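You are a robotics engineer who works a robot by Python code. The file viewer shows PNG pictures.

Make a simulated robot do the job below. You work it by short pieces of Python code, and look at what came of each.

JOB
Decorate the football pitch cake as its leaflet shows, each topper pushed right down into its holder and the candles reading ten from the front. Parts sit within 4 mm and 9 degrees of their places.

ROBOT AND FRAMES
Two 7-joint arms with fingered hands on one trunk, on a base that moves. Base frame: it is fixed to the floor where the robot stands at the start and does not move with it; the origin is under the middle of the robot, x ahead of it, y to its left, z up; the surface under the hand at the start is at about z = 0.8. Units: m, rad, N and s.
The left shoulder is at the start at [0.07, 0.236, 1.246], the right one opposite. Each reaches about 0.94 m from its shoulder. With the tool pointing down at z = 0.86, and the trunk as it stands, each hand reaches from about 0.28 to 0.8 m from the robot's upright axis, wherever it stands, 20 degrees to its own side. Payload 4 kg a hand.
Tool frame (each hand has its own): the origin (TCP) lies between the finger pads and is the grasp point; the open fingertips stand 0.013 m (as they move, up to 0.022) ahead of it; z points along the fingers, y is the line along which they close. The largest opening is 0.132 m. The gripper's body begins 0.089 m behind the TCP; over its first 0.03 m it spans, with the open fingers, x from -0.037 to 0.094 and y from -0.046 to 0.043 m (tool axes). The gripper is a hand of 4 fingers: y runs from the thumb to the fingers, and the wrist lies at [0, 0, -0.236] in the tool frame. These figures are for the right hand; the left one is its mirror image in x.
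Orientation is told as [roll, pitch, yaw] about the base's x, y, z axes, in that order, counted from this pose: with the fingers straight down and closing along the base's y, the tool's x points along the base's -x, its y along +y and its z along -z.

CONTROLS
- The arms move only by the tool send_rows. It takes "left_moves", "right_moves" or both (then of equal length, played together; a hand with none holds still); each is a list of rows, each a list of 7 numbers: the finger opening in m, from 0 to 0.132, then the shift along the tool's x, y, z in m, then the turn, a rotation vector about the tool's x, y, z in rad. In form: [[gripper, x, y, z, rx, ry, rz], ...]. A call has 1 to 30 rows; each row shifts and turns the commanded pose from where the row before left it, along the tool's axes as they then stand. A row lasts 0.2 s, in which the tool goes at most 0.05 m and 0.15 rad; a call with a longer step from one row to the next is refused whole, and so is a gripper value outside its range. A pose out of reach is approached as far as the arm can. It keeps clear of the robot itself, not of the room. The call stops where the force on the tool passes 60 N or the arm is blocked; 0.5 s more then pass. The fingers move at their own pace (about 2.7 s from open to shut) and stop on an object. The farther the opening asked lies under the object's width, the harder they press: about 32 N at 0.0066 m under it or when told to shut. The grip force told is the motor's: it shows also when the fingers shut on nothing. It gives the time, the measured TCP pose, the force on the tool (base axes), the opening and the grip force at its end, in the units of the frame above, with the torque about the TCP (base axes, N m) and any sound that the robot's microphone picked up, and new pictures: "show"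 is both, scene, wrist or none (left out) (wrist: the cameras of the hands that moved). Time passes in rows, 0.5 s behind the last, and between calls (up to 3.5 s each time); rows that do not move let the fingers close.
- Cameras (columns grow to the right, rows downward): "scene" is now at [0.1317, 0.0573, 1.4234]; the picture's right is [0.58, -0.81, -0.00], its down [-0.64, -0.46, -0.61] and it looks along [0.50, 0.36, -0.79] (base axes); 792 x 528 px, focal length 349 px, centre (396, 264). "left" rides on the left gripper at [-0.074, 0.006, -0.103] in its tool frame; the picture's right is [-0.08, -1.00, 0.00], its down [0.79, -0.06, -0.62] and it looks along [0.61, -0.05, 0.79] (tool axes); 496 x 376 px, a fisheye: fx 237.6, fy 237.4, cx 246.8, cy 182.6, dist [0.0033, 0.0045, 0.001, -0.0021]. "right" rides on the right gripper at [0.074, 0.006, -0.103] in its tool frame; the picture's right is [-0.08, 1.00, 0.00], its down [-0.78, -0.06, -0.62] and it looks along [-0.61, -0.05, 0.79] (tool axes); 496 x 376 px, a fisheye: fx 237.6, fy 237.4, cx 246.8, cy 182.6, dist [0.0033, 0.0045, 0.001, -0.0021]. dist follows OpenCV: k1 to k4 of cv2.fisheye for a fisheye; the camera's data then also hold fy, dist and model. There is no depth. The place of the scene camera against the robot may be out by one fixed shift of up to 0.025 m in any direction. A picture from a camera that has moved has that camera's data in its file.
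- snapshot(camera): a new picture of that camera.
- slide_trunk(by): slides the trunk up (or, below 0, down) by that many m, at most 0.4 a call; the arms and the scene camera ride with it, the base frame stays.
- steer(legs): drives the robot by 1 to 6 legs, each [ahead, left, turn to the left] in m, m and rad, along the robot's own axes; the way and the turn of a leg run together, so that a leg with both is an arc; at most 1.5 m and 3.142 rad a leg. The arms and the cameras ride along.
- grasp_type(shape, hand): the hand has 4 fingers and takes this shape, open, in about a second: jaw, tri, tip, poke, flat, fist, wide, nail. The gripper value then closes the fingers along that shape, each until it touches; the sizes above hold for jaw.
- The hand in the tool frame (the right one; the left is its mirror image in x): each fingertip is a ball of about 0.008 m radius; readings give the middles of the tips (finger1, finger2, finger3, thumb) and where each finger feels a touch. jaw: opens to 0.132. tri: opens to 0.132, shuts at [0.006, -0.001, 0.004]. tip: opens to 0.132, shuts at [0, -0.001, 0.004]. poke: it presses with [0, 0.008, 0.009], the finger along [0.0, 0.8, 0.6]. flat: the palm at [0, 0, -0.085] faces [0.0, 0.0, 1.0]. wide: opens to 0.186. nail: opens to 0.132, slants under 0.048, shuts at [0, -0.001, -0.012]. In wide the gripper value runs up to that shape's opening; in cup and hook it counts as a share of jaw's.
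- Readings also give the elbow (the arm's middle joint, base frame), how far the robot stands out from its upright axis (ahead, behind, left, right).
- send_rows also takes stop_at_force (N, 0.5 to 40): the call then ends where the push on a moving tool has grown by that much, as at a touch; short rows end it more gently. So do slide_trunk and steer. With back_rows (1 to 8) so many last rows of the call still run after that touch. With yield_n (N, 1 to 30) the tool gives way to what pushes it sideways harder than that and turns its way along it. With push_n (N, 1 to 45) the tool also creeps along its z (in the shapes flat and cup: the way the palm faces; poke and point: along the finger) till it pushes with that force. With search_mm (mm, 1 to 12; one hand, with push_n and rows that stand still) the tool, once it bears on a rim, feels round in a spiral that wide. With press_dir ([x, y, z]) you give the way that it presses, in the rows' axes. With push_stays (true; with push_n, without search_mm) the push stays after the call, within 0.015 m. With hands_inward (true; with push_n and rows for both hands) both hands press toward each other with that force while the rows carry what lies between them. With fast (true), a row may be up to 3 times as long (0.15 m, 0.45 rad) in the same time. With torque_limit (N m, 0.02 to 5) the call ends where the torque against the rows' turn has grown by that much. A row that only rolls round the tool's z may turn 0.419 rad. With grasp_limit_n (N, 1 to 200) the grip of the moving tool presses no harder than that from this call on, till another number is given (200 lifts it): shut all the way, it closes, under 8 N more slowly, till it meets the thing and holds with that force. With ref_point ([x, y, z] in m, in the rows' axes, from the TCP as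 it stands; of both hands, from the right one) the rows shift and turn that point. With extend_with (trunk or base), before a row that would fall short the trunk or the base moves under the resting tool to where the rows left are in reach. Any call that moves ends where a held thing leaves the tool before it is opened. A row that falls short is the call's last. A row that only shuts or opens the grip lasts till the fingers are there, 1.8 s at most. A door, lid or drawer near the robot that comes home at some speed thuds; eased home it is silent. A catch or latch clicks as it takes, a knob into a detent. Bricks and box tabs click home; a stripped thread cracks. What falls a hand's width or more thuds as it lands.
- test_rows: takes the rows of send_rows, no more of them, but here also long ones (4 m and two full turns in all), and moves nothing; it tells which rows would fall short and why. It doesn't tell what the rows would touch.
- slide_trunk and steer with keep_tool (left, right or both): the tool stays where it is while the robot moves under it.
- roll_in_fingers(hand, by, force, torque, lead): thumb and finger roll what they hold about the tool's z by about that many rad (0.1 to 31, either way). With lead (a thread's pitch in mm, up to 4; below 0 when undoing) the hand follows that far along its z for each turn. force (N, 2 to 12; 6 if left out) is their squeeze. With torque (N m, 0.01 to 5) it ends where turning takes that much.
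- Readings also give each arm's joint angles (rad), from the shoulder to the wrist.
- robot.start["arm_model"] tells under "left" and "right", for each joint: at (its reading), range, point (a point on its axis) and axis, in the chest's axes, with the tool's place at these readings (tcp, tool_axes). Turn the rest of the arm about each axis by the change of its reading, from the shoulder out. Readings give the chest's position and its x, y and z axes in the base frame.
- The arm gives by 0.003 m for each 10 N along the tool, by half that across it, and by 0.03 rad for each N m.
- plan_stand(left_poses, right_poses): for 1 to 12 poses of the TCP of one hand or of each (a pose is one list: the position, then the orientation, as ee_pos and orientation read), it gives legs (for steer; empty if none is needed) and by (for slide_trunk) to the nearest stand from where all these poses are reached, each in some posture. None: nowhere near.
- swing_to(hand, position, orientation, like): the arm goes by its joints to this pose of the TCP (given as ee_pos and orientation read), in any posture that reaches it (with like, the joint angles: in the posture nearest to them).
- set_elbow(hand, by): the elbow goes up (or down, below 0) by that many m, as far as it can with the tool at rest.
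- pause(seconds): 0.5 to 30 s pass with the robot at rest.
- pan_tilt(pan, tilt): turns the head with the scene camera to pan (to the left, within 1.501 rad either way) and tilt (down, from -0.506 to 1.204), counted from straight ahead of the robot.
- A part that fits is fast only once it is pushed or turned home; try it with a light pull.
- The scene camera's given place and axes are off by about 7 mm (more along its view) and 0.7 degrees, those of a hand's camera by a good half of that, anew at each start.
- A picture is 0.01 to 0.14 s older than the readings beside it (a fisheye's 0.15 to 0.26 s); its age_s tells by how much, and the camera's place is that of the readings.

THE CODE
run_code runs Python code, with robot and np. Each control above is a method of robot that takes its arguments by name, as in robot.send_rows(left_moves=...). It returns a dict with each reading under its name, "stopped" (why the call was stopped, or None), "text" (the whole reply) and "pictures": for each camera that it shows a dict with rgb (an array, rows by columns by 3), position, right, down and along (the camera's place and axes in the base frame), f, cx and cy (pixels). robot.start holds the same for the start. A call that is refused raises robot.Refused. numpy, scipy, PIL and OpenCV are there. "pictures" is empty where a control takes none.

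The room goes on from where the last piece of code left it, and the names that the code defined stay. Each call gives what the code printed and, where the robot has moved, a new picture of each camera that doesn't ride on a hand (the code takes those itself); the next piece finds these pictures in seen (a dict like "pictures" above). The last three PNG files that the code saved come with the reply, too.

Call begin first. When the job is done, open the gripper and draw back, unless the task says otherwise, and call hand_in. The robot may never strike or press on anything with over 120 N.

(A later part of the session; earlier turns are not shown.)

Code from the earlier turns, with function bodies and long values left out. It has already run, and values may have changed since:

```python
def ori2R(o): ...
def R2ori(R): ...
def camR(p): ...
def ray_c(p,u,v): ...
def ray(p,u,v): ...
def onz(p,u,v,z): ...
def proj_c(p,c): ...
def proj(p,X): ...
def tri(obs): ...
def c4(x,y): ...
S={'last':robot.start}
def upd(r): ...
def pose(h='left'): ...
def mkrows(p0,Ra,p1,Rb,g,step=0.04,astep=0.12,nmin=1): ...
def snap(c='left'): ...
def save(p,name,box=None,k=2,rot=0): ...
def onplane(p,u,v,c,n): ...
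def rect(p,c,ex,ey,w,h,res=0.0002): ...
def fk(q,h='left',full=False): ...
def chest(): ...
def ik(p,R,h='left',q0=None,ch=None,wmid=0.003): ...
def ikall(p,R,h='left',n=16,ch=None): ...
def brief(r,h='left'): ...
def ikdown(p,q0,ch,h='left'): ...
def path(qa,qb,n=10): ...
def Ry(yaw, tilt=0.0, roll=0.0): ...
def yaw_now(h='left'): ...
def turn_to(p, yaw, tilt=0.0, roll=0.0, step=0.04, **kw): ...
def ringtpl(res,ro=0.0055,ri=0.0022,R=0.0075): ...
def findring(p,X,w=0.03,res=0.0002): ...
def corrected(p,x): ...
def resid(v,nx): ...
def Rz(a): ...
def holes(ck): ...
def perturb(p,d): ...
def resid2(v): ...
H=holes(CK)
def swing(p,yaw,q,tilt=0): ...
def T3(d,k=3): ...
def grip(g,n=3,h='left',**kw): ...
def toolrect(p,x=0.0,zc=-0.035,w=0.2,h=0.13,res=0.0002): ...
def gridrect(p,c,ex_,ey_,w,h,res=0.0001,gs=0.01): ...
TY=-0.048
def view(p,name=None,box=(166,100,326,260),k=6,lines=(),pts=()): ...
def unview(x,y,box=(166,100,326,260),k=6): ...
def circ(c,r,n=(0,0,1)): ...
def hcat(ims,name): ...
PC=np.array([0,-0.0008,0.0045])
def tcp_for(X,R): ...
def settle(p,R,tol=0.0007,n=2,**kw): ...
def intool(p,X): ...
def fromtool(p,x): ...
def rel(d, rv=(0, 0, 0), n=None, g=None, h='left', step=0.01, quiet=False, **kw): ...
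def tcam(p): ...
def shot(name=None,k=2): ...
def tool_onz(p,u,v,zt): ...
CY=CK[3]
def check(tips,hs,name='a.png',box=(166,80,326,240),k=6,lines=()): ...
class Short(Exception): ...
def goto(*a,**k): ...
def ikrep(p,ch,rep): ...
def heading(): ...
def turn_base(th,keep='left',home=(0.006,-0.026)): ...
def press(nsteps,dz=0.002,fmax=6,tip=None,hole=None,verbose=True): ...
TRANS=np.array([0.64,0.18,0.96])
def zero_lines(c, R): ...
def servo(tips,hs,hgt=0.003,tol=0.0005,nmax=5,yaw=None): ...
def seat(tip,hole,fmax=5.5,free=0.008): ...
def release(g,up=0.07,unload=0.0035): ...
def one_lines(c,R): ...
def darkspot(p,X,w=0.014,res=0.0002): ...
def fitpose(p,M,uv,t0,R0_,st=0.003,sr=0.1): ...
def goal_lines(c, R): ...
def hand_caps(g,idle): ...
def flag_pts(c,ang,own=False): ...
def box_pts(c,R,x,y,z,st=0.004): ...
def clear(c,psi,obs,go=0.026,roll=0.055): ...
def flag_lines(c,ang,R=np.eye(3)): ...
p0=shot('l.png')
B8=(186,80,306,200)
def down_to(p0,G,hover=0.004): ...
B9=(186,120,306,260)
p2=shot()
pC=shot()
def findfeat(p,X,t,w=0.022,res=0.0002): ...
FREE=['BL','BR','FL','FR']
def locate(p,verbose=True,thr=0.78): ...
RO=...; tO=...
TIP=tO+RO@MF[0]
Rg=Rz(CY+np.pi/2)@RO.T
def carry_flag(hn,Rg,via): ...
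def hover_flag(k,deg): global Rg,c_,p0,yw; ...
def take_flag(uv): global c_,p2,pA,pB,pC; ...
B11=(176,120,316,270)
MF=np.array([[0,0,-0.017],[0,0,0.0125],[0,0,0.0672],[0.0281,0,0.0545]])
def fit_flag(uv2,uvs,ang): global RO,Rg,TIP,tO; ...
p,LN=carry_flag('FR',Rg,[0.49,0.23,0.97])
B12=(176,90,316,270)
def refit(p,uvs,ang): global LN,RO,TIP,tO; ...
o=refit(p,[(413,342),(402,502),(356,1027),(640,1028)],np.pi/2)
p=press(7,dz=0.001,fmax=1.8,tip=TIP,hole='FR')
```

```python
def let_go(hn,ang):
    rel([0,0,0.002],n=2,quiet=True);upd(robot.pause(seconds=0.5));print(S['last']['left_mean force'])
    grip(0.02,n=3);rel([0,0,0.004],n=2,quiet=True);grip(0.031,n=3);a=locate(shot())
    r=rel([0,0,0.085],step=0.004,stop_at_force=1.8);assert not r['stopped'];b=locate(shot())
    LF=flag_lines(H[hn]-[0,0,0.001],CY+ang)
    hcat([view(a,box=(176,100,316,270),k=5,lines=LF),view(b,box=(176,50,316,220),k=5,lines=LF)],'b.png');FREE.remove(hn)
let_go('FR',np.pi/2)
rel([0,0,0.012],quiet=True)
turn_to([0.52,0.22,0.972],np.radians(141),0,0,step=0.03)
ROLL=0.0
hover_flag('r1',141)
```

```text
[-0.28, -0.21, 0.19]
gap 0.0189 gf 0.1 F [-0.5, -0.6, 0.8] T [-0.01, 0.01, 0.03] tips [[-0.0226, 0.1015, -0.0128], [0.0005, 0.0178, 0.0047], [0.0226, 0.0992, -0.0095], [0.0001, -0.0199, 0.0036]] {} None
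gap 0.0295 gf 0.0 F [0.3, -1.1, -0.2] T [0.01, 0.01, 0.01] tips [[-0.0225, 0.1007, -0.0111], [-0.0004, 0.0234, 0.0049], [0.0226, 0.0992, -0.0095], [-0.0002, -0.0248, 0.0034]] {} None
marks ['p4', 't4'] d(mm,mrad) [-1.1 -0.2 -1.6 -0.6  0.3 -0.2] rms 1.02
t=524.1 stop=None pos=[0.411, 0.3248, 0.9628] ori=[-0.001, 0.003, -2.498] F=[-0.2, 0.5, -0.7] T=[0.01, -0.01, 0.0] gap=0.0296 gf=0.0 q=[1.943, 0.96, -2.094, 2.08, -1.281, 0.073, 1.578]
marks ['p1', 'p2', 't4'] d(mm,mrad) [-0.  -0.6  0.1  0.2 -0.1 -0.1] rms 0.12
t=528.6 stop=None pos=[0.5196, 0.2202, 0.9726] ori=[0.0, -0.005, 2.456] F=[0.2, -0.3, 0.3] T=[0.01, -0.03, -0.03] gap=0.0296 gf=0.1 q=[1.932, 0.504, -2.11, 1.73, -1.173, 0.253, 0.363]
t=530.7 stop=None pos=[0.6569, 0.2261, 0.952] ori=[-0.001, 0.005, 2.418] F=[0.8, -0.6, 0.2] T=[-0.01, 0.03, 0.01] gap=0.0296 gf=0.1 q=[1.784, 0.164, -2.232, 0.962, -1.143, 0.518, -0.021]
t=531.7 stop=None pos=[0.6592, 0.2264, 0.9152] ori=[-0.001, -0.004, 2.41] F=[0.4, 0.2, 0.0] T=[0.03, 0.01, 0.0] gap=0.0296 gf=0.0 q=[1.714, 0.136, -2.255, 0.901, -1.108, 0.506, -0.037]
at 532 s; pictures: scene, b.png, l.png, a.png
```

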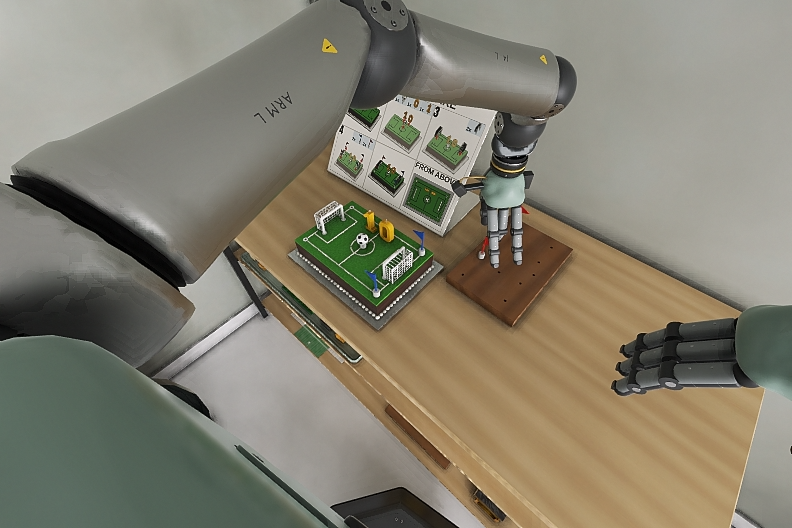

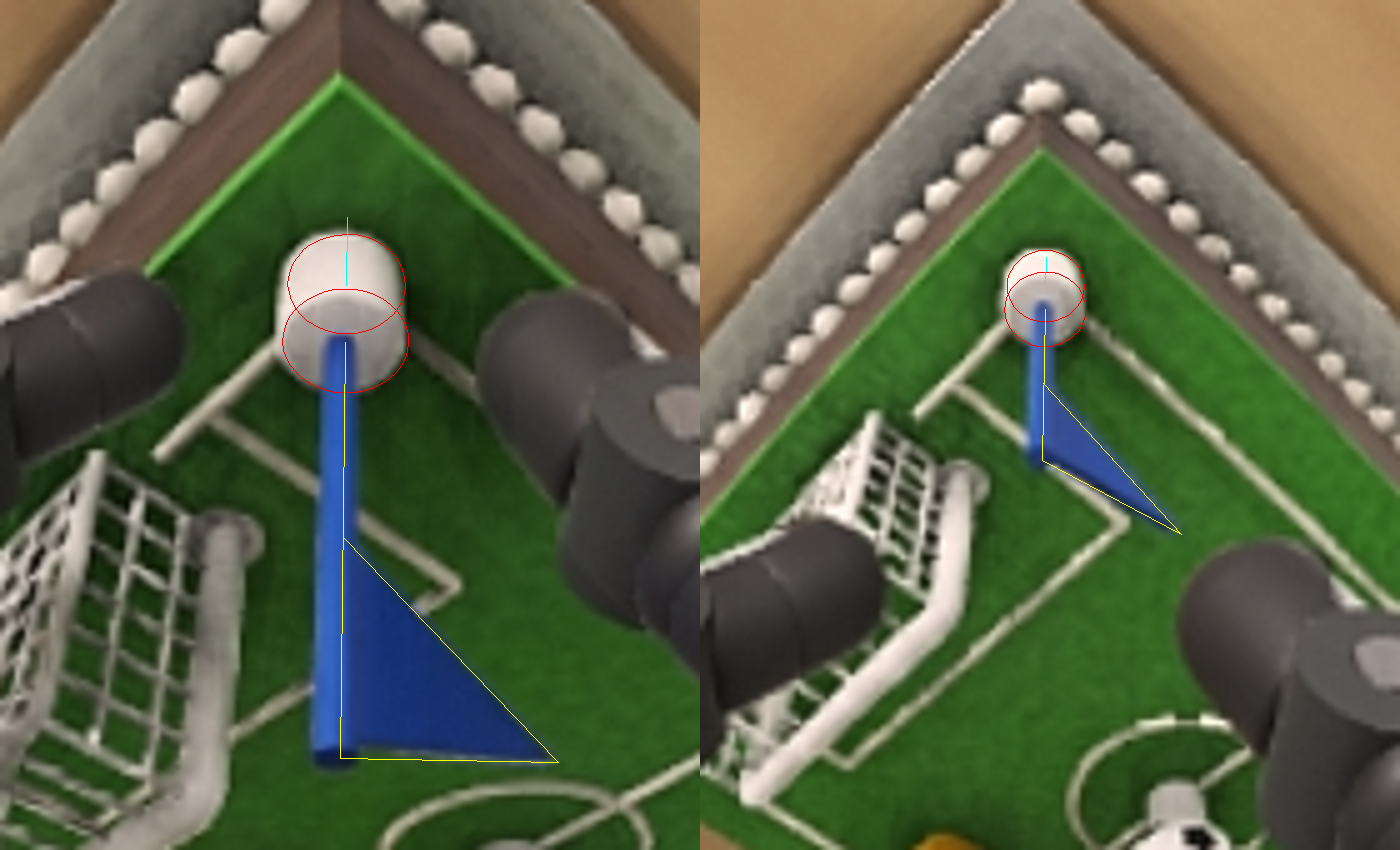

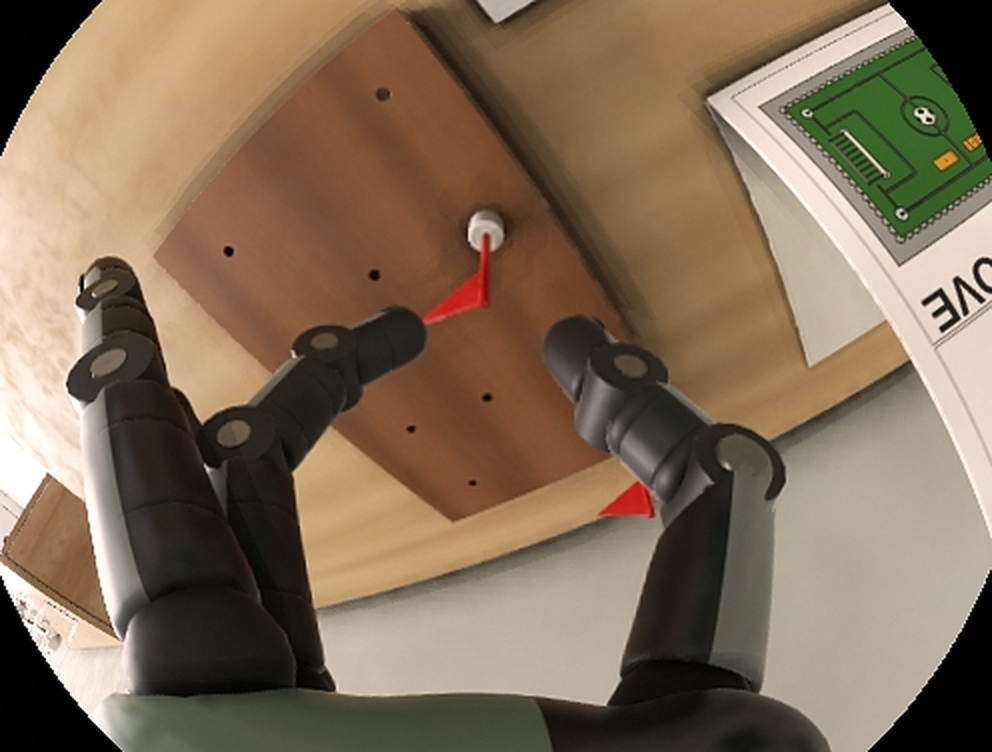

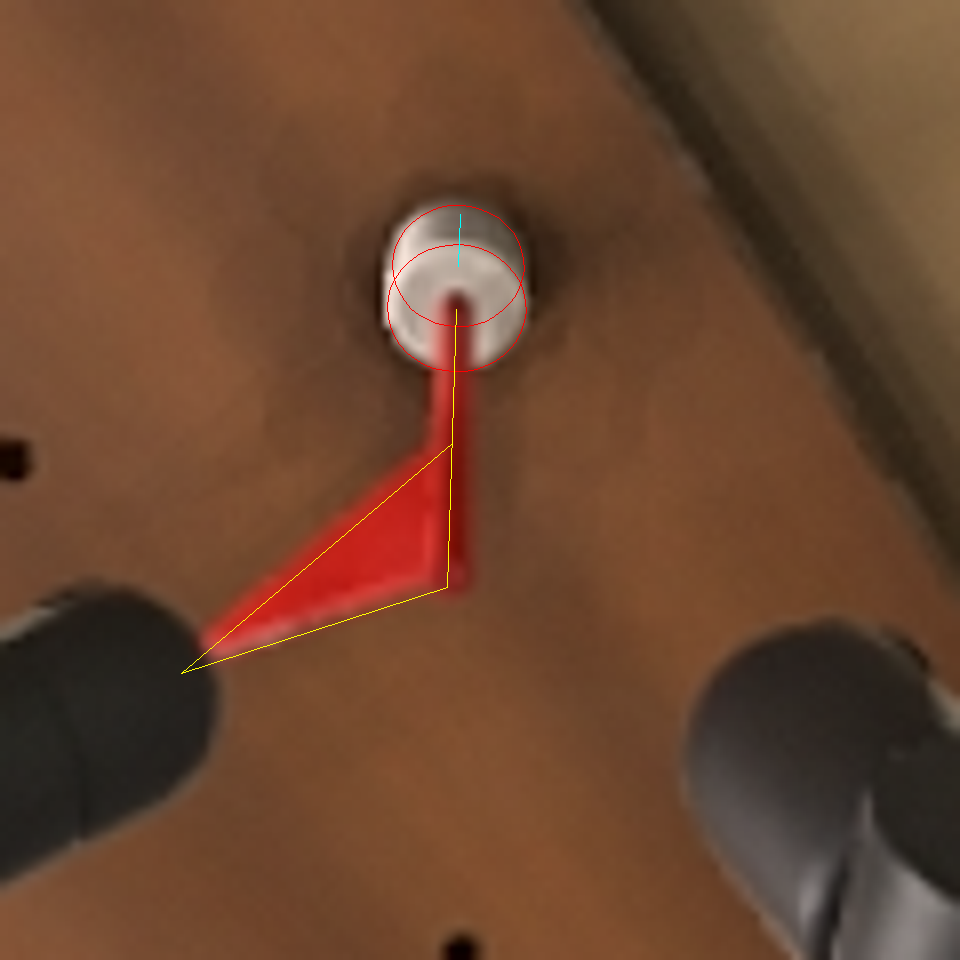

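```python
c_=np.r_[onz(p0,*unview(456,304,B8,8),0.8365)[:2],0.824];G=c_+[0,0,0.012];print(c_)
r=down_to(p0,G,hover=0.003)
p1=shot('l.png');print(intool(p1,G)-PC)
view(p1,'a.png',box=B9,k=8,lines=flag_lines(c_,-np.pi/2+TY),pts=[(fromtool(p1,PC),'black')])
```

```text
[0.6575 0.2275 0.824 ]
[-0.0014 -0.0008 -0.0752]
t=537.2 stop=None pos=[0.6562, 0.2254, 0.8439] ori=[-0.001, -0.004, 2.41] F=[0.2, -0.1, -0.1] T=[-0.01, 0.01, -0.01] gap=0.0296 gf=0.1 q=[1.55, 0.099, -2.213, 0.752, -1.082, 0.433, -0.103]
[0.0003 0.0004 0.004 ]
at 538 s; pictures: scene, l.png, a.png
```

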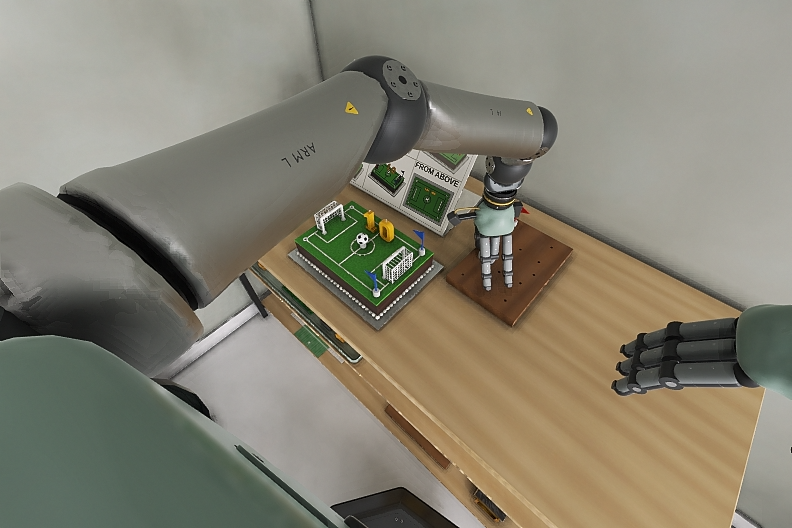

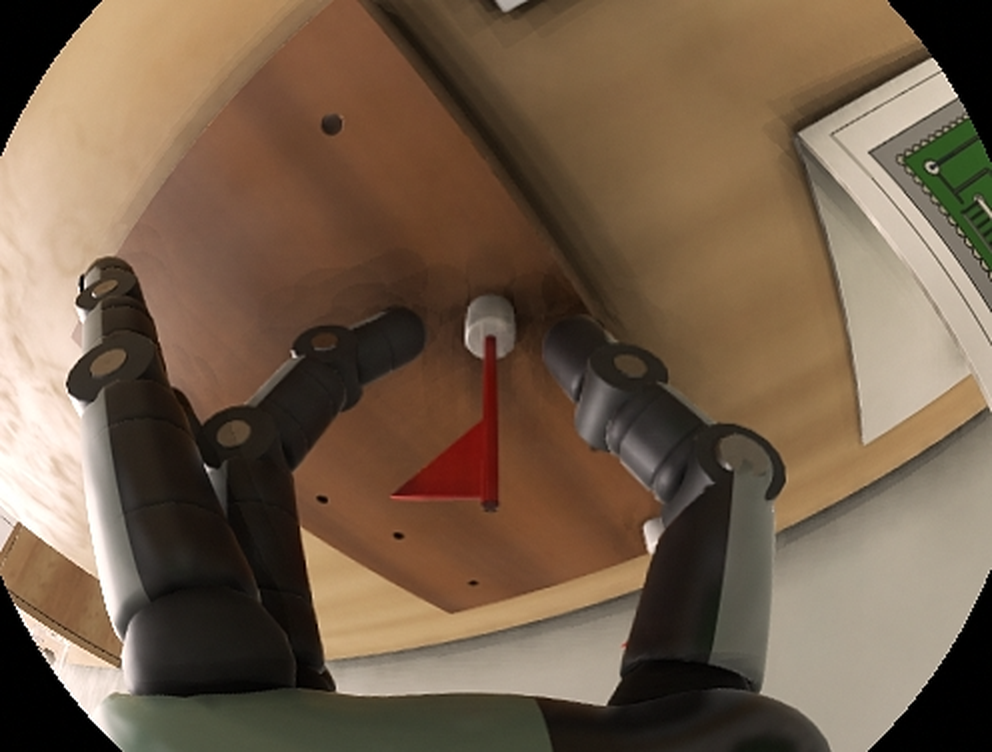

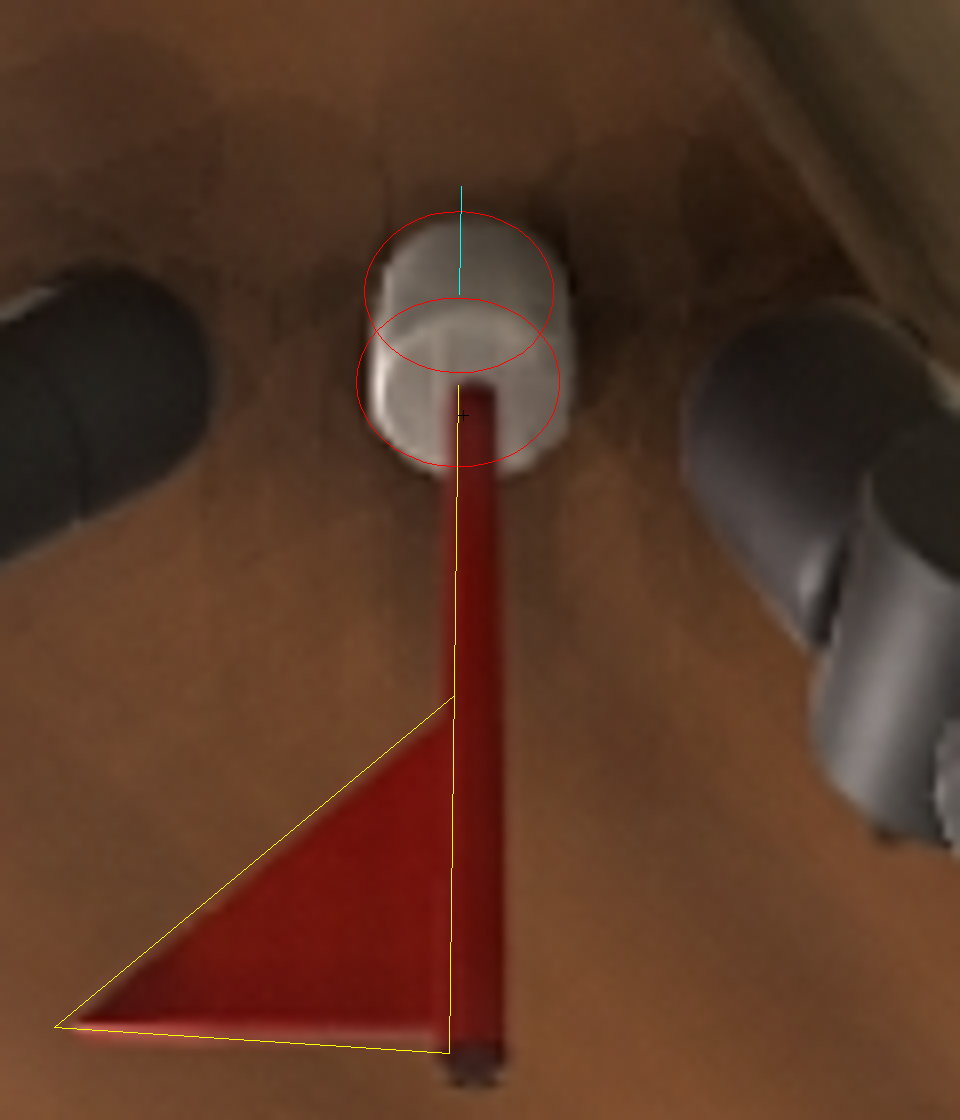

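```python
take_flag((472,393))
```

```text
[ 0.0008  0.0001 -0.0042]
t=539.1 stop=None pos=[0.6581, 0.2266, 0.8404] ori=[-0.001, -0.004, 2.41] F=[0.1, 0.1, 0.1] T=[-0.04, 0.03, 0.01] gap=0.0296 gf=0.1 q=[1.541, 0.093, -2.218, 0.735, -1.079, 0.438, -0.106]
[0.11, 0.12, 0.3]
gap 0.0101 gf 8.0 F [-0.3, 1.1, 0.0] T [0.01, -0.01, 0.0] tips [[-0.022, 0.0869, 0.0001], [-0.0005, 0.0135, 0.0046], [0.0231, 0.0861, 0.0002], [-0.0003, -0.0132, 0.0034]] {'left_touch': [None, [-0.0003, 0.007, 0.0043], None, [0.0004, -0.0059, 0.0032]]} None
[0.23, 0.0, 0.14]
t=543.6 stop=None pos=[0.6568, 0.2257, 0.8527] ori=[-0.001, -0.004, 2.41] F=[0.2, -0.3, -0.4] T=[0.0, -0.02, 0.01] gap=0.01 gf=7.7 q=[1.564, 0.108, -2.203, 0.771, -1.094, 0.428, -0.101]
    left_touch : [None, [0.0001, 0.0068, 0.0048], None, [0.0001, -0.0057, 0.0034]]
t=546.0 stop=None pos=[0.6567, 0.2267, 0.8707] ori=[-0.001, -0.004, 2.41] F=[0.9, -0.2, 0.1] T=[0.01, 0.0, 0.01] gap=0.01 gf=7.7 q=[1.6, 0.126, -2.187, 0.812, -1.121, 0.426, -0.098]
    left_touch : [None, [-0.0009, 0.0068, 0.0047], None, [-0.0005, -0.0057, 0.0037]]
at 547 s; pictures: scene, a.png
```

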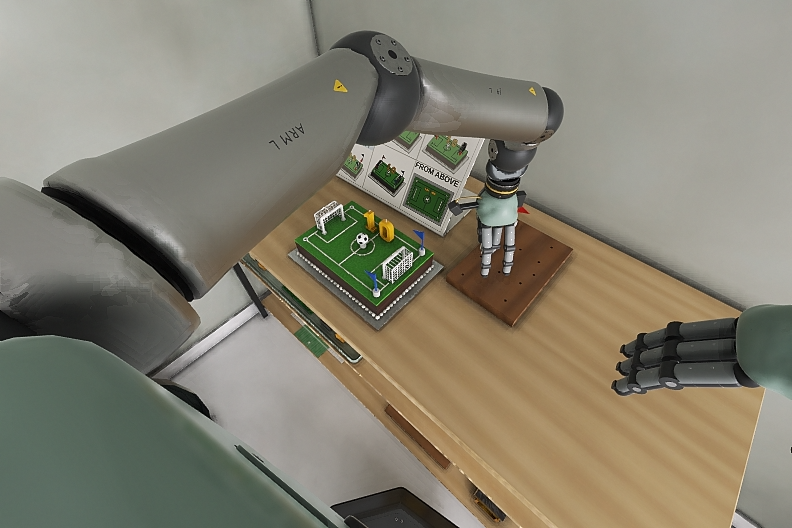

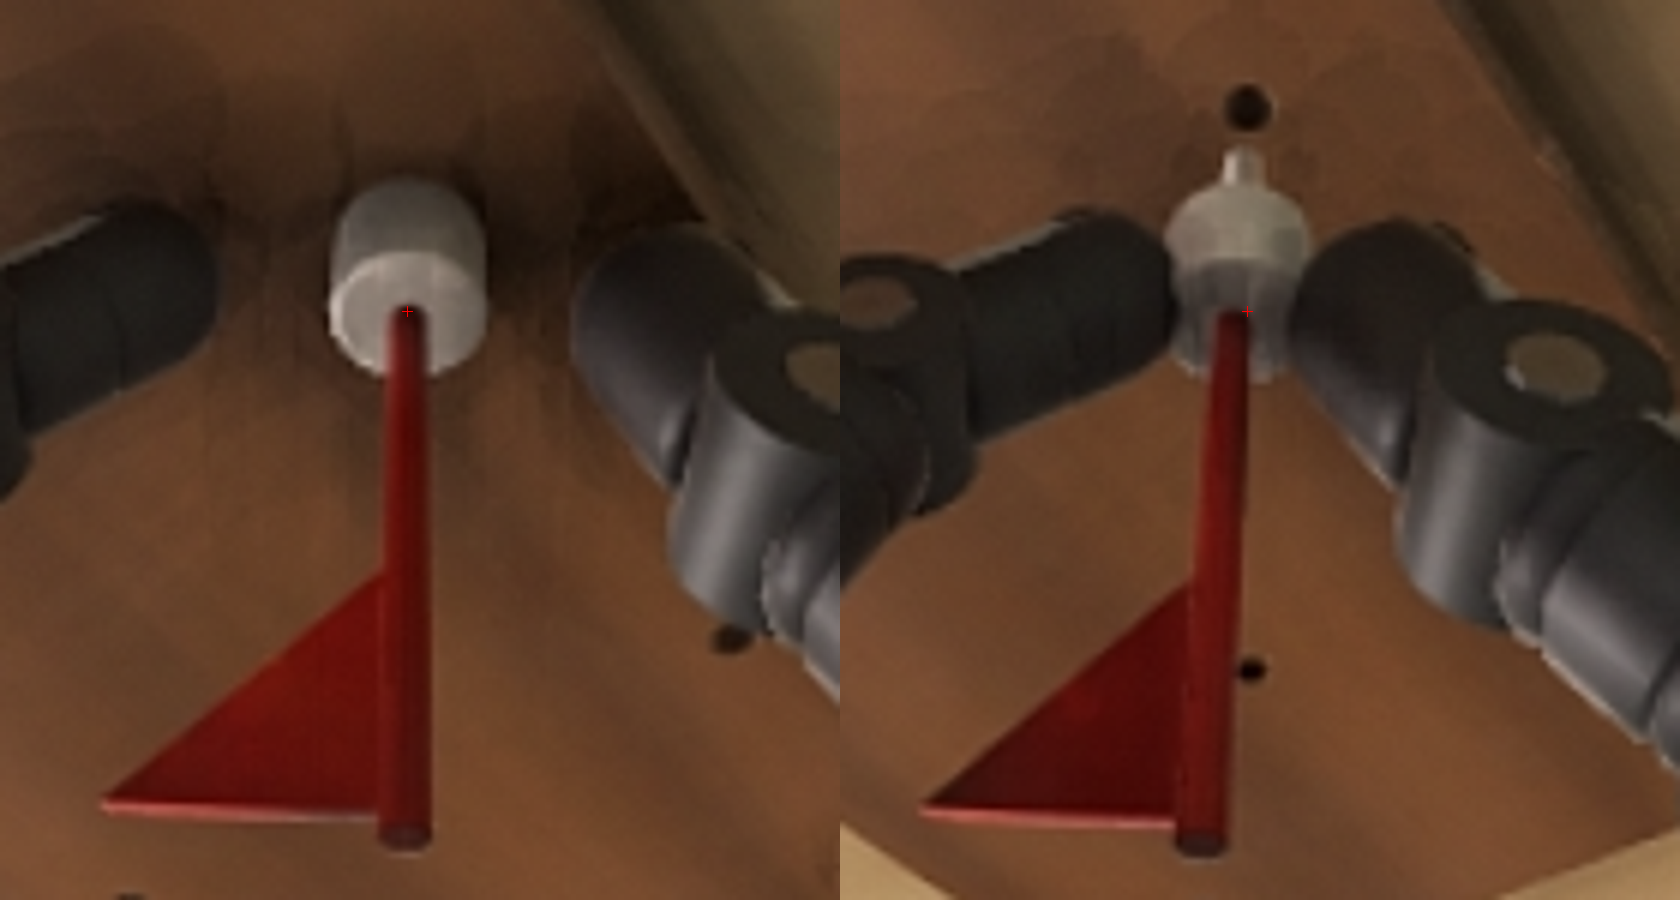

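```python
fit_flag((408,313),[(403,158),(393,319),(361,845),(83,809)],-np.pi/2)
o=R2ori(Rg);Rg=ori2R([min(o[0],0.005),o[1],o[2]])
rel([0,0,0.108],step=0.015)
turn_to([0.49,0.40,0.98],o[2],0,0,step=0.03)
turn_base(0.28)
p,LN=carry_flag('FL',Rg,[0.44,0.50,0.968])
```

```text
[-0.001  -0.0007  0.0152]
fit d [ 0.0013  0.0009  0.0009  0.0203 -0.0048 -0.0226] rms px 0.20288077783232505
[0.0002 0.0002 0.0161] [ 0.0002 -0.0001  0.0331]
[0.019  0.0007 2.3992]
t=548.8 stop=None pos=[0.6558, 0.2268, 0.979] ori=[-0.001, -0.004, 2.41] F=[0.0, -0.8, 0.2] T=[-0.01, -0.03, 0.01] gap=0.01 gf=7.7 q=[1.789, 0.173, -2.126, 0.923, -1.278, 0.475, -0.112]
    left_touch : [None, [0.0002, 0.0068, 0.0047], None, [-0.0002, -0.0059, 0.0044]]
t=551.5 stop=None pos=[0.4883, 0.4005, 0.9789] ori=[0.006, -0.005, 2.402] F=[0.6, 0.6, 0.5] T=[-0.01, -0.01, 0.0] gap=0.0098 gf=8.3 q=[1.962, 0.894, -2.142, 1.684, -1.286, 0.211, -0.131]
    left_touch : [None, [0.0001, 0.0069, 0.0046], None, [-0.0004, -0.006, 0.0038]]
t=553.3 stop=None pos=[0.4882, 0.3996, 0.98] ori=[-0.003, 0.0, 2.404] F=[0.5, 0.0, 0.1] T=[0.0, 0.0, 0.0] gap=0.0098 gf=7.5 q=[1.93, 0.67, -2.124, 1.58, -1.241, 0.271, -0.14]
    left_touch : [None, [0.0, 0.0072, 0.005], None, [-0.0008, -0.006, 0.0039]]
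[0.0093, -0.0269, 0.286]
t=554.7 stop=None pos=[0.4393, 0.4992, 0.967] ori=[0.009, 0.003, 2.403] F=[0.1, 0.6, 0.3] T=[0.0, 0.02, 0.0] gap=0.0105 gf=8.1 q=[1.974, 0.871, -2.231, 1.557, -1.23, 0.267, -0.375]
    left_touch : [None, [-0.0005, 0.0077, 0.0054], None, [0.0, -0.0061, 0.0027]]
t=555.8 stop=None pos=[0.4209, 0.5509, 0.9682] ori=[0.002, 0.001, 2.394] F=[-0.6, -0.5, 0.0] T=[0.0, -0.01, -0.03] gap=0.0105 gf=8.2 q=[1.995, 0.941, -2.264, 1.484, -1.246, 0.272, -0.527]
    left_touch : [None, [-0.0002, 0.0077, 0.0045], None, [-0.0002, -0.0054, 0.0036]]
t=556.7 stop=None pos=[0.4209, 0.551, 0.9437] ori=[0.001, -0.008, 2.4] F=[0.1, 0.2, 0.0] T=[0.01, 0.0, -0.01] gap=0.0105 gf=8.0 q=[1.943, 0.934, -2.262, 1.473, -1.208, 0.25, -0.511]
    left_touch : [None, [0.0, 0.0081, 0.0052], None, [-0.0001, -0.0062, 0.0023]]
t=559.3 stop=None pos=[0.421, 0.5505, 0.905] ori=[0.005, 0.011, 2.402] F=[0.7, -0.2, -0.6] T=[-0.02, 0.0, 0.01] gap=0.0104 gf=8.1 q=[1.834, 0.944, -2.217, 1.445, -1.152, 0.213, -0.527]
    left_touch : [None, [-0.0004, 0.0072, 0.0055], None, [-0.0001, -0.0059, 0.0044]]
marks ['FL', 'p2', 'p3'] d(mm,mrad) [-0.3 -0.6 -0.6  0.8  0.5 -1.3] rms 1.26
FL hole - tip (mm) [ -1.02   0.63 -15.55]
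ori [0.0061 0.0116 2.4016]
at 560 s; pictures: scene, l.png, a.png
```

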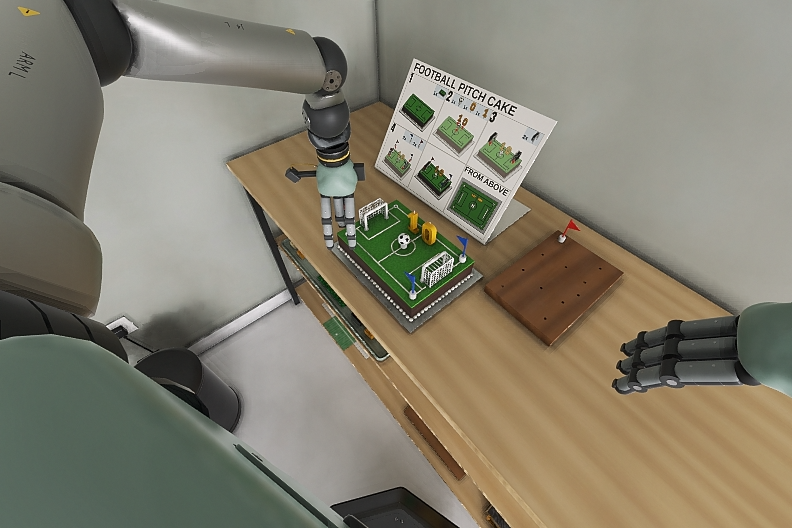

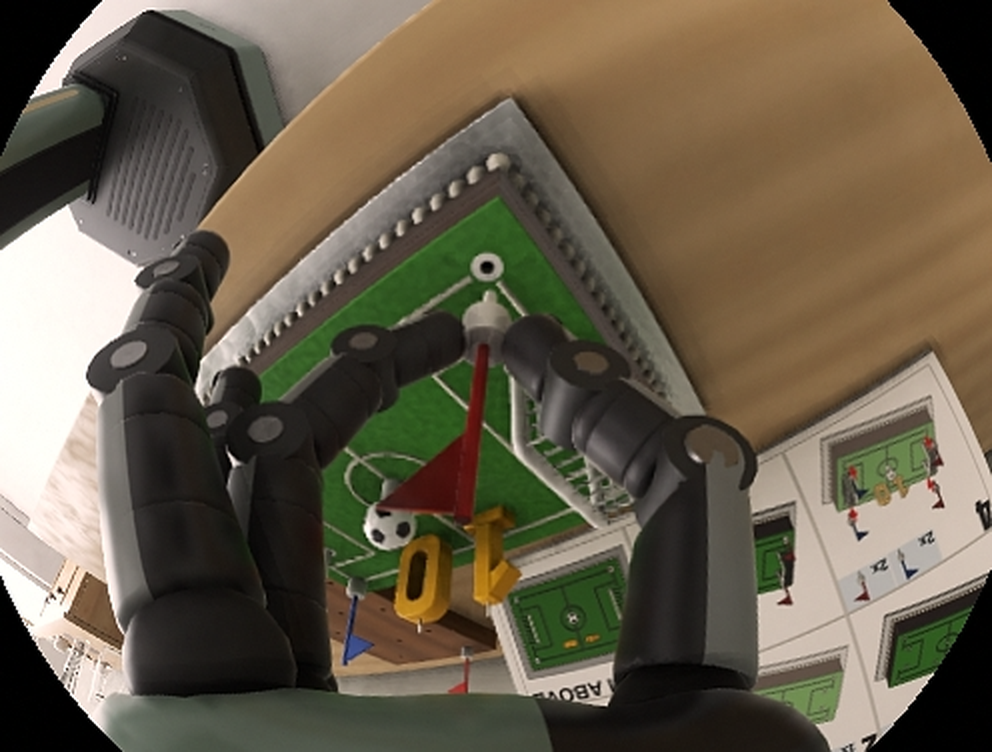

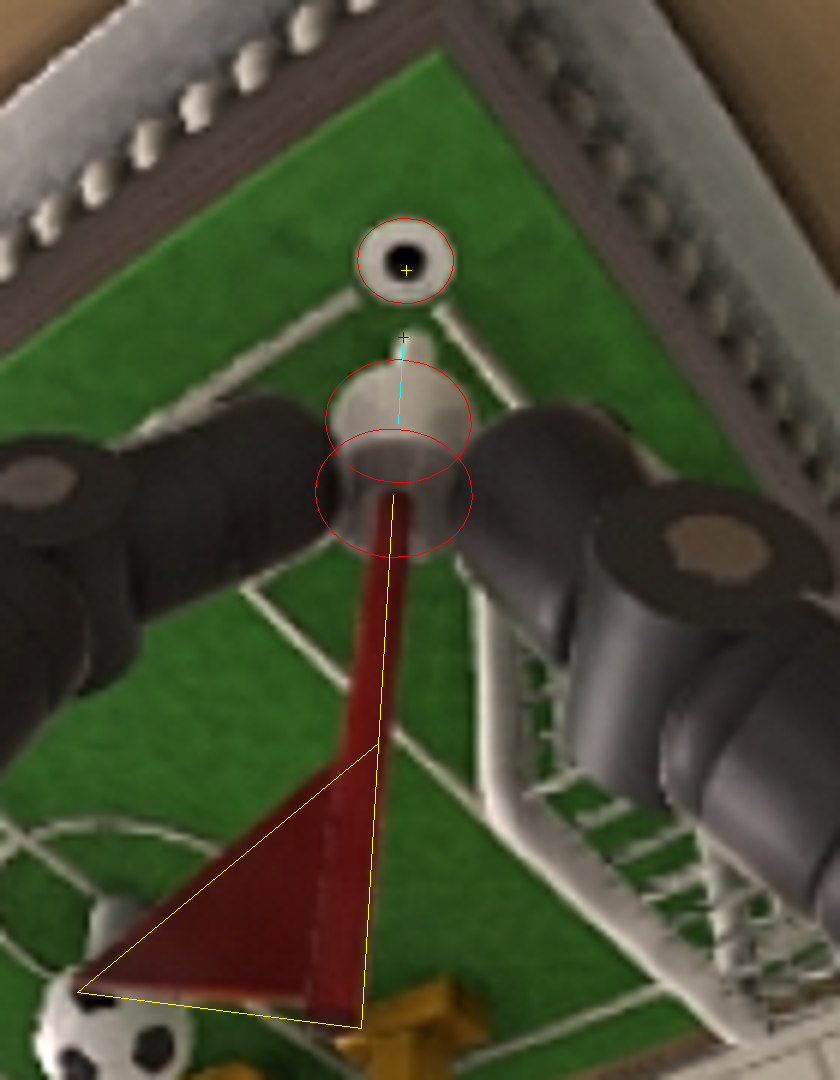

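```python
o=refit(p,[(413,342),(396,500),(335,1022),(70,988)],-np.pi/2)
goto(pose()[0],ori2R([0.015,0.0,o[2]]))
p=servo([TIP],['FL'],hgt=0.007,yaw=o[2])
view(p,'b.png',box=B12,k=5,lines=[(fromtool(p,L),c_) for L,c_ in LN])
r=rel([0,0,-0.013],step=0.0015,stop_at_force=2)
p,D=check([TIP],['FL'],box=B12,k=6,lines=LN);print(S['last']['left_mean force'])
```

```text
fit d [ 0.0002 -0.0005 -0.0002  0.0314  0.0081 -0.0145] rms px 0.11880938762255717
[ 0.0005 -0.0003  0.0159] [ 0.0006 -0.0011  0.0329] [ 0.0504 -0.0069  2.3844]
t=560.6 stop=None pos=[0.4212, 0.55, 0.9045] ori=[0.015, -0.007, 2.385] F=[0.0, -0.8, -0.4] T=[0.0, 0.0, 0.02] gap=0.0104 gf=7.5 q=[1.831, 0.923, -2.222, 1.426, -1.164, 0.223, -0.545]
    left_touch : [None, [0.0004, 0.0066, 0.0051], None, [-0.0003, -0.006, 0.0048]]
servo [-1.19 -0.04 -8.9 ] 0.0011
servo [ 0.16 -1.14 -0.69] 0.0004
servo [-0.08  0.76  0.35] 0.0002
servo [ 0.31 -0.12  0.91] 0.0002
t=567.2 stop=None pos=[0.4197, 0.5493, 0.8835] ori=[0.016, -0.005, 2.384] F=[0.0, 0.9, -0.8] T=[0.02, 0.02, 0.0] gap=0.0104 gf=8.6 q=[1.782, 0.918, -2.22, 1.412, -1.124, 0.208, -0.543]
    left_touch : [None, [-0.0006, 0.0072, 0.0051], None, [-0.0002, -0.0065, 0.0039]]
marks ['p3'] d(mm,mrad) [-1.6  0.7 -0.3  0.2  0.1 -0.1] rms 0.18
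FL hole - tip (mm) [ 1.34 -0.8   4.92]
ori [ 0.0163 -0.0054  2.3828]
[0.04, -0.03, -0.09]
at 568 s; pictures: scene, b.png, l.png, a.png
```

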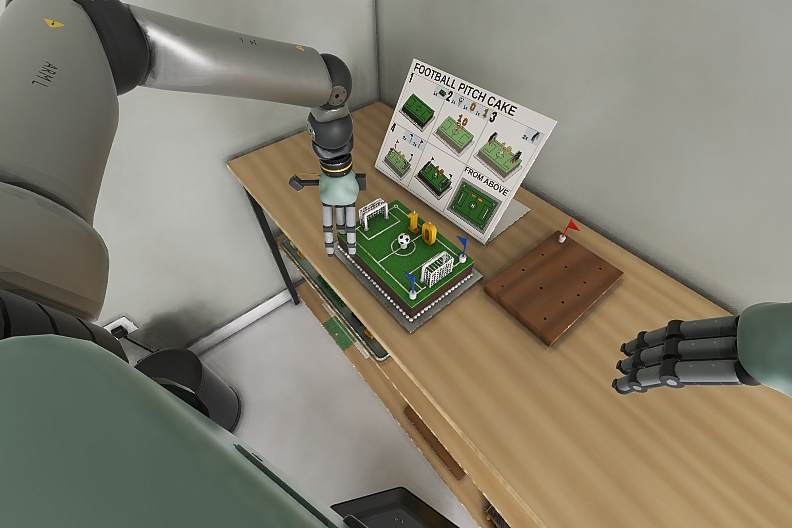

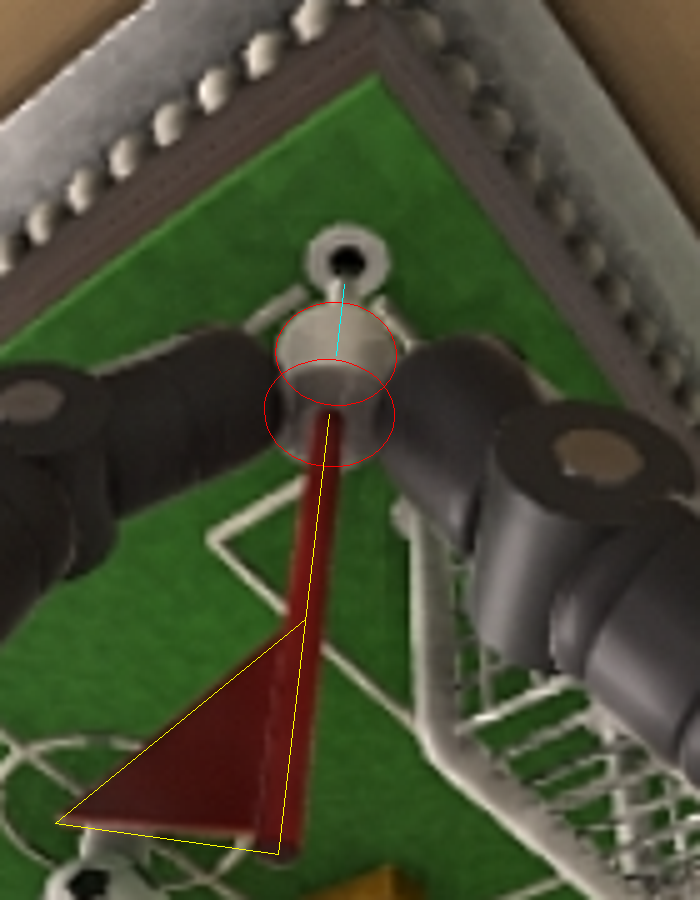

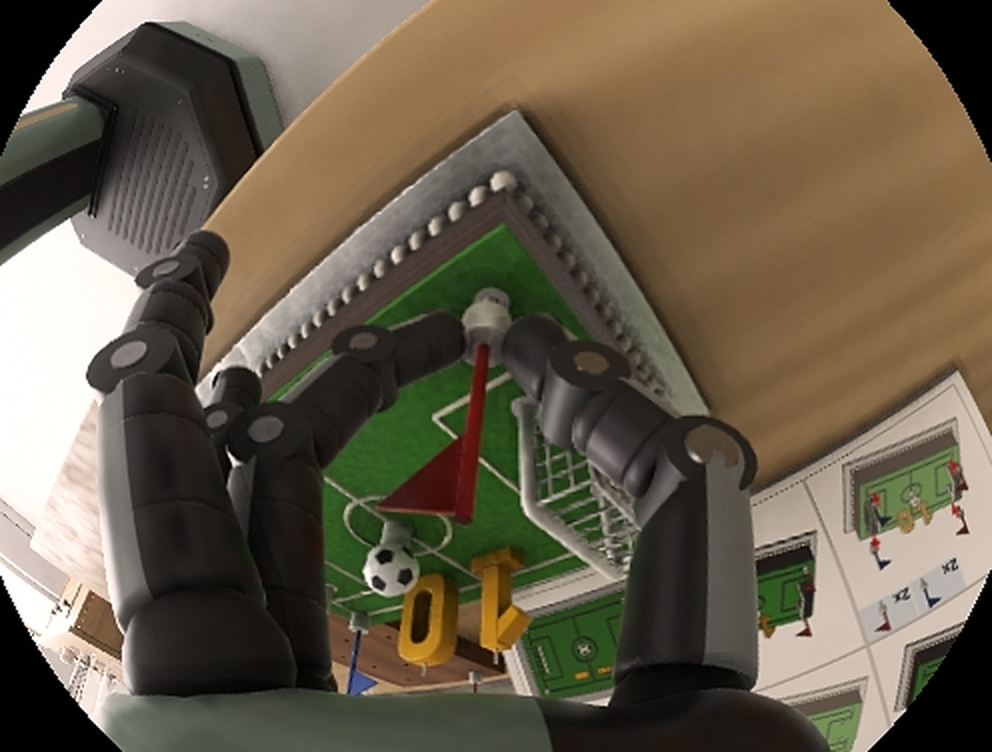

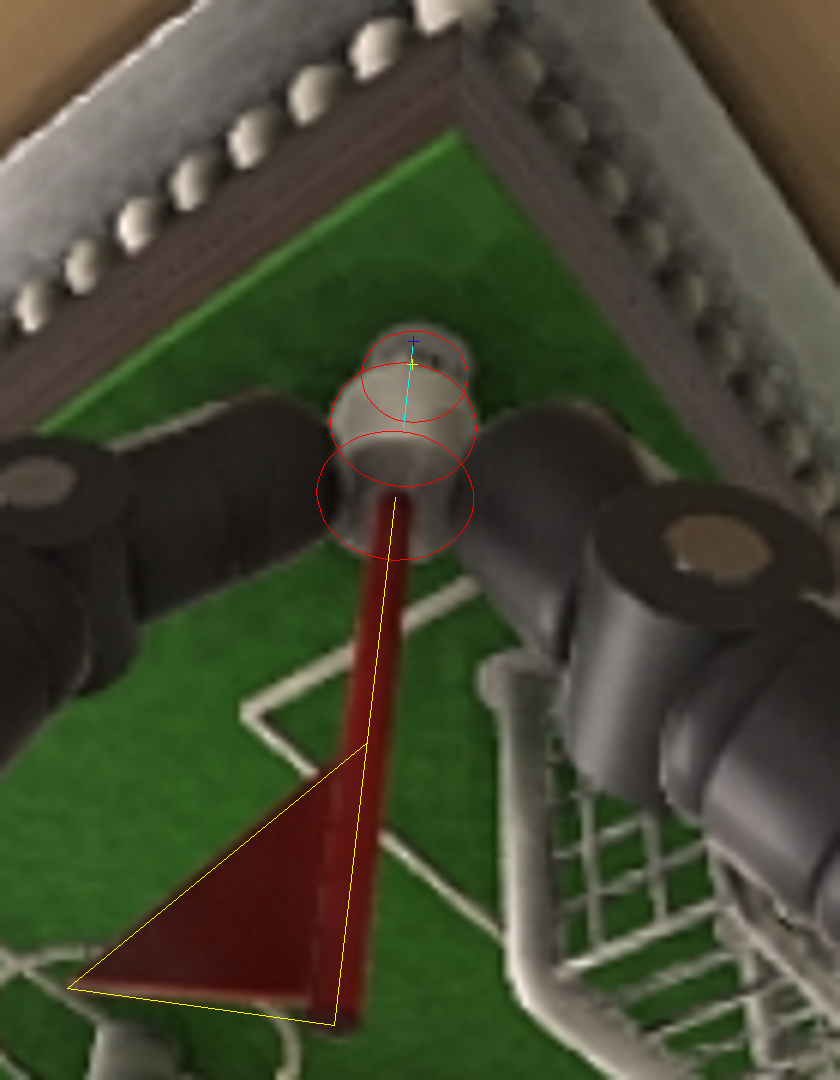

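```python
print(pose())
print(TIP, H['FL'], H['BL'])
```

```text
(array([0.4197, 0.5493, 0.8836]), array([[ 0.7272, -0.6863, -0.0161],
       [-0.6864, -0.7272, -0.0068],
       [-0.007 ,  0.016 , -0.9998]]))
[ 0.0006 -0.0011  0.0329] [0.4204 0.5503 0.8564] [0.5643 0.5454 0.8564]
at 568 s; pictures: none, as the robot has not moved
```

```python
rel([0.0003,0.0003,0],quiet=True)
r=rel([0,0,-0.0075],step=0.0015,stop_at_force=2)
p=press(7,dz=0.001,fmax=1.8,tip=TIP,hole='FL')
view(p,'a.png',box=(176,100,316,270),k=6,lines=flag_lines(H['FL']-[0,0,0.001],CY-np.pi/2))
```

```text
t=569.6 stop=None pos=[0.4187, 0.5498, 0.8762] ori=[0.015, -0.005, 2.384] F=[-0.2, 0.3, 0.1] T=[0.04, 0.03, -0.02] gap=0.0104 gf=7.8 q=[1.765, 0.915, -2.22, 1.403, -1.11, 0.204, -0.545]
    left_touch : [None, [0.0, 0.0067, 0.0052], None, [0.001, -0.0055, 0.0043]]
0 z 0.8745 F [ 0.28 -0.08  0.08] hole-tip [ 0.1  0.3 14.9] stop None {} [[-0.0002, 0.0071, 0.0051], [-0.0004, -0.0056, 0.0041]]
1 z 0.8738 F [ 0.32 -0.11  0.17] hole-tip [ 0.8 -0.6 15.4] stop None {} [[-0.0001, 0.007, 0.0048], [-0.0005, -0.0069, 0.0034]]
2 z 0.8724 F [ 0.4  -0.17  0.4 ] hole-tip [ 1.2 -1.4 15.4] stop None {} [[-0.0006, 0.0073, 0.0045], [0.0, -0.0058, 0.0044]]
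3 z 0.8713 F [0.14 0.16 0.82] hole-tip [ 0.6  0.3 17.9] stop None {} [[0.0, 0.0069, 0.0049], [-0.0002, -0.0073, 0.0039]]
4 z 0.8722 F [0.17 0.2  1.88] hole-tip [ 0.1 -0.1 18.4] stop None {} [[-0.0004, 0.0075, 0.0053], [-0.0006, -0.0072, 0.0019]]
at 576 s; pictures: scene, a.png
```

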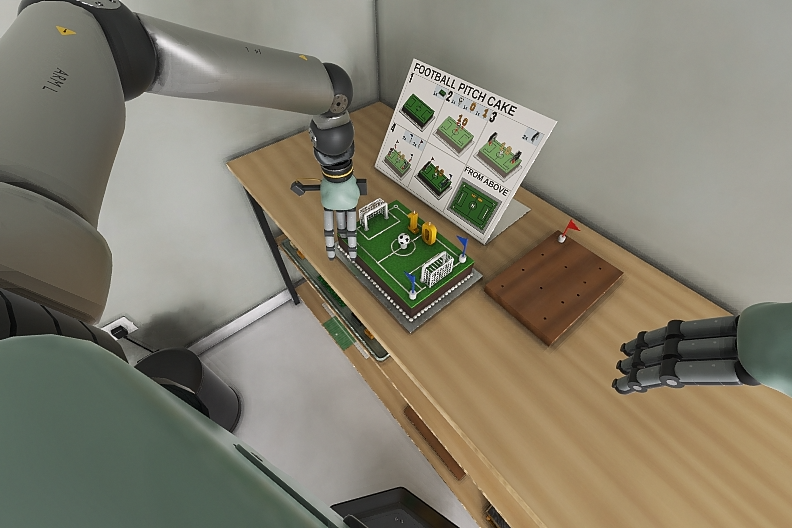

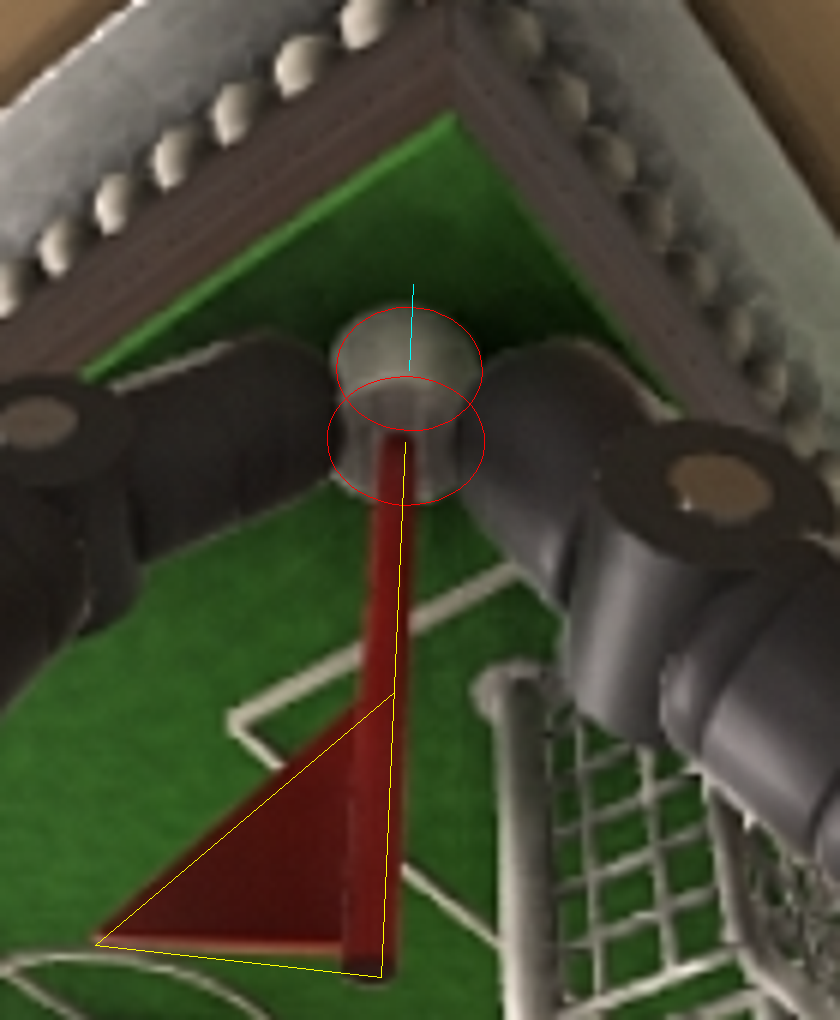

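```python
let_go('FL',-np.pi/2);print(FREE)
```

```text
[-0.26, -0.02, -0.16]
gap 0.0189 gf 0.0 F [0.5, -0.6, 0.2] T [0.0, -0.04, -0.01] tips [[-0.0233, 0.0989, -0.009], [-0.0003, 0.0184, 0.0047], [0.0227, 0.1022, -0.0122], [-0.0006, -0.0187, 0.0041]] {} None
gap 0.0308 gf 0.0 F [0.4, -0.9, -0.2] T [0.01, -0.01, -0.01] tips [[-0.0233, 0.0989, -0.009], [0.0, 0.023, 0.0048], [0.0234, 0.1034, -0.0121], [0.0001, -0.0249, 0.0033]] {} None
marks ['p3'] d(mm,mrad) [ 0.7  1.4 -0.1  0.1  0.   0.1] rms 0.12
t=586.4 stop=None pos=[0.4189, 0.5484, 0.9625] ori=[0.014, -0.008, 2.384] F=[-0.4, -0.3, 0.6] T=[0.03, -0.01, 0.02] gap=0.0308 gf=0.0 q=[1.93, 0.955, -2.169, 1.466, -1.302, 0.243, -0.559]
marks ['p1', 'p2', 'p3', 't3'] d(mm,mrad) [-0.7 -0.1  0.2 -0.5 -0.3  0.8] rms 0.37
['BL']
at 587 s; pictures: scene, b.png
```

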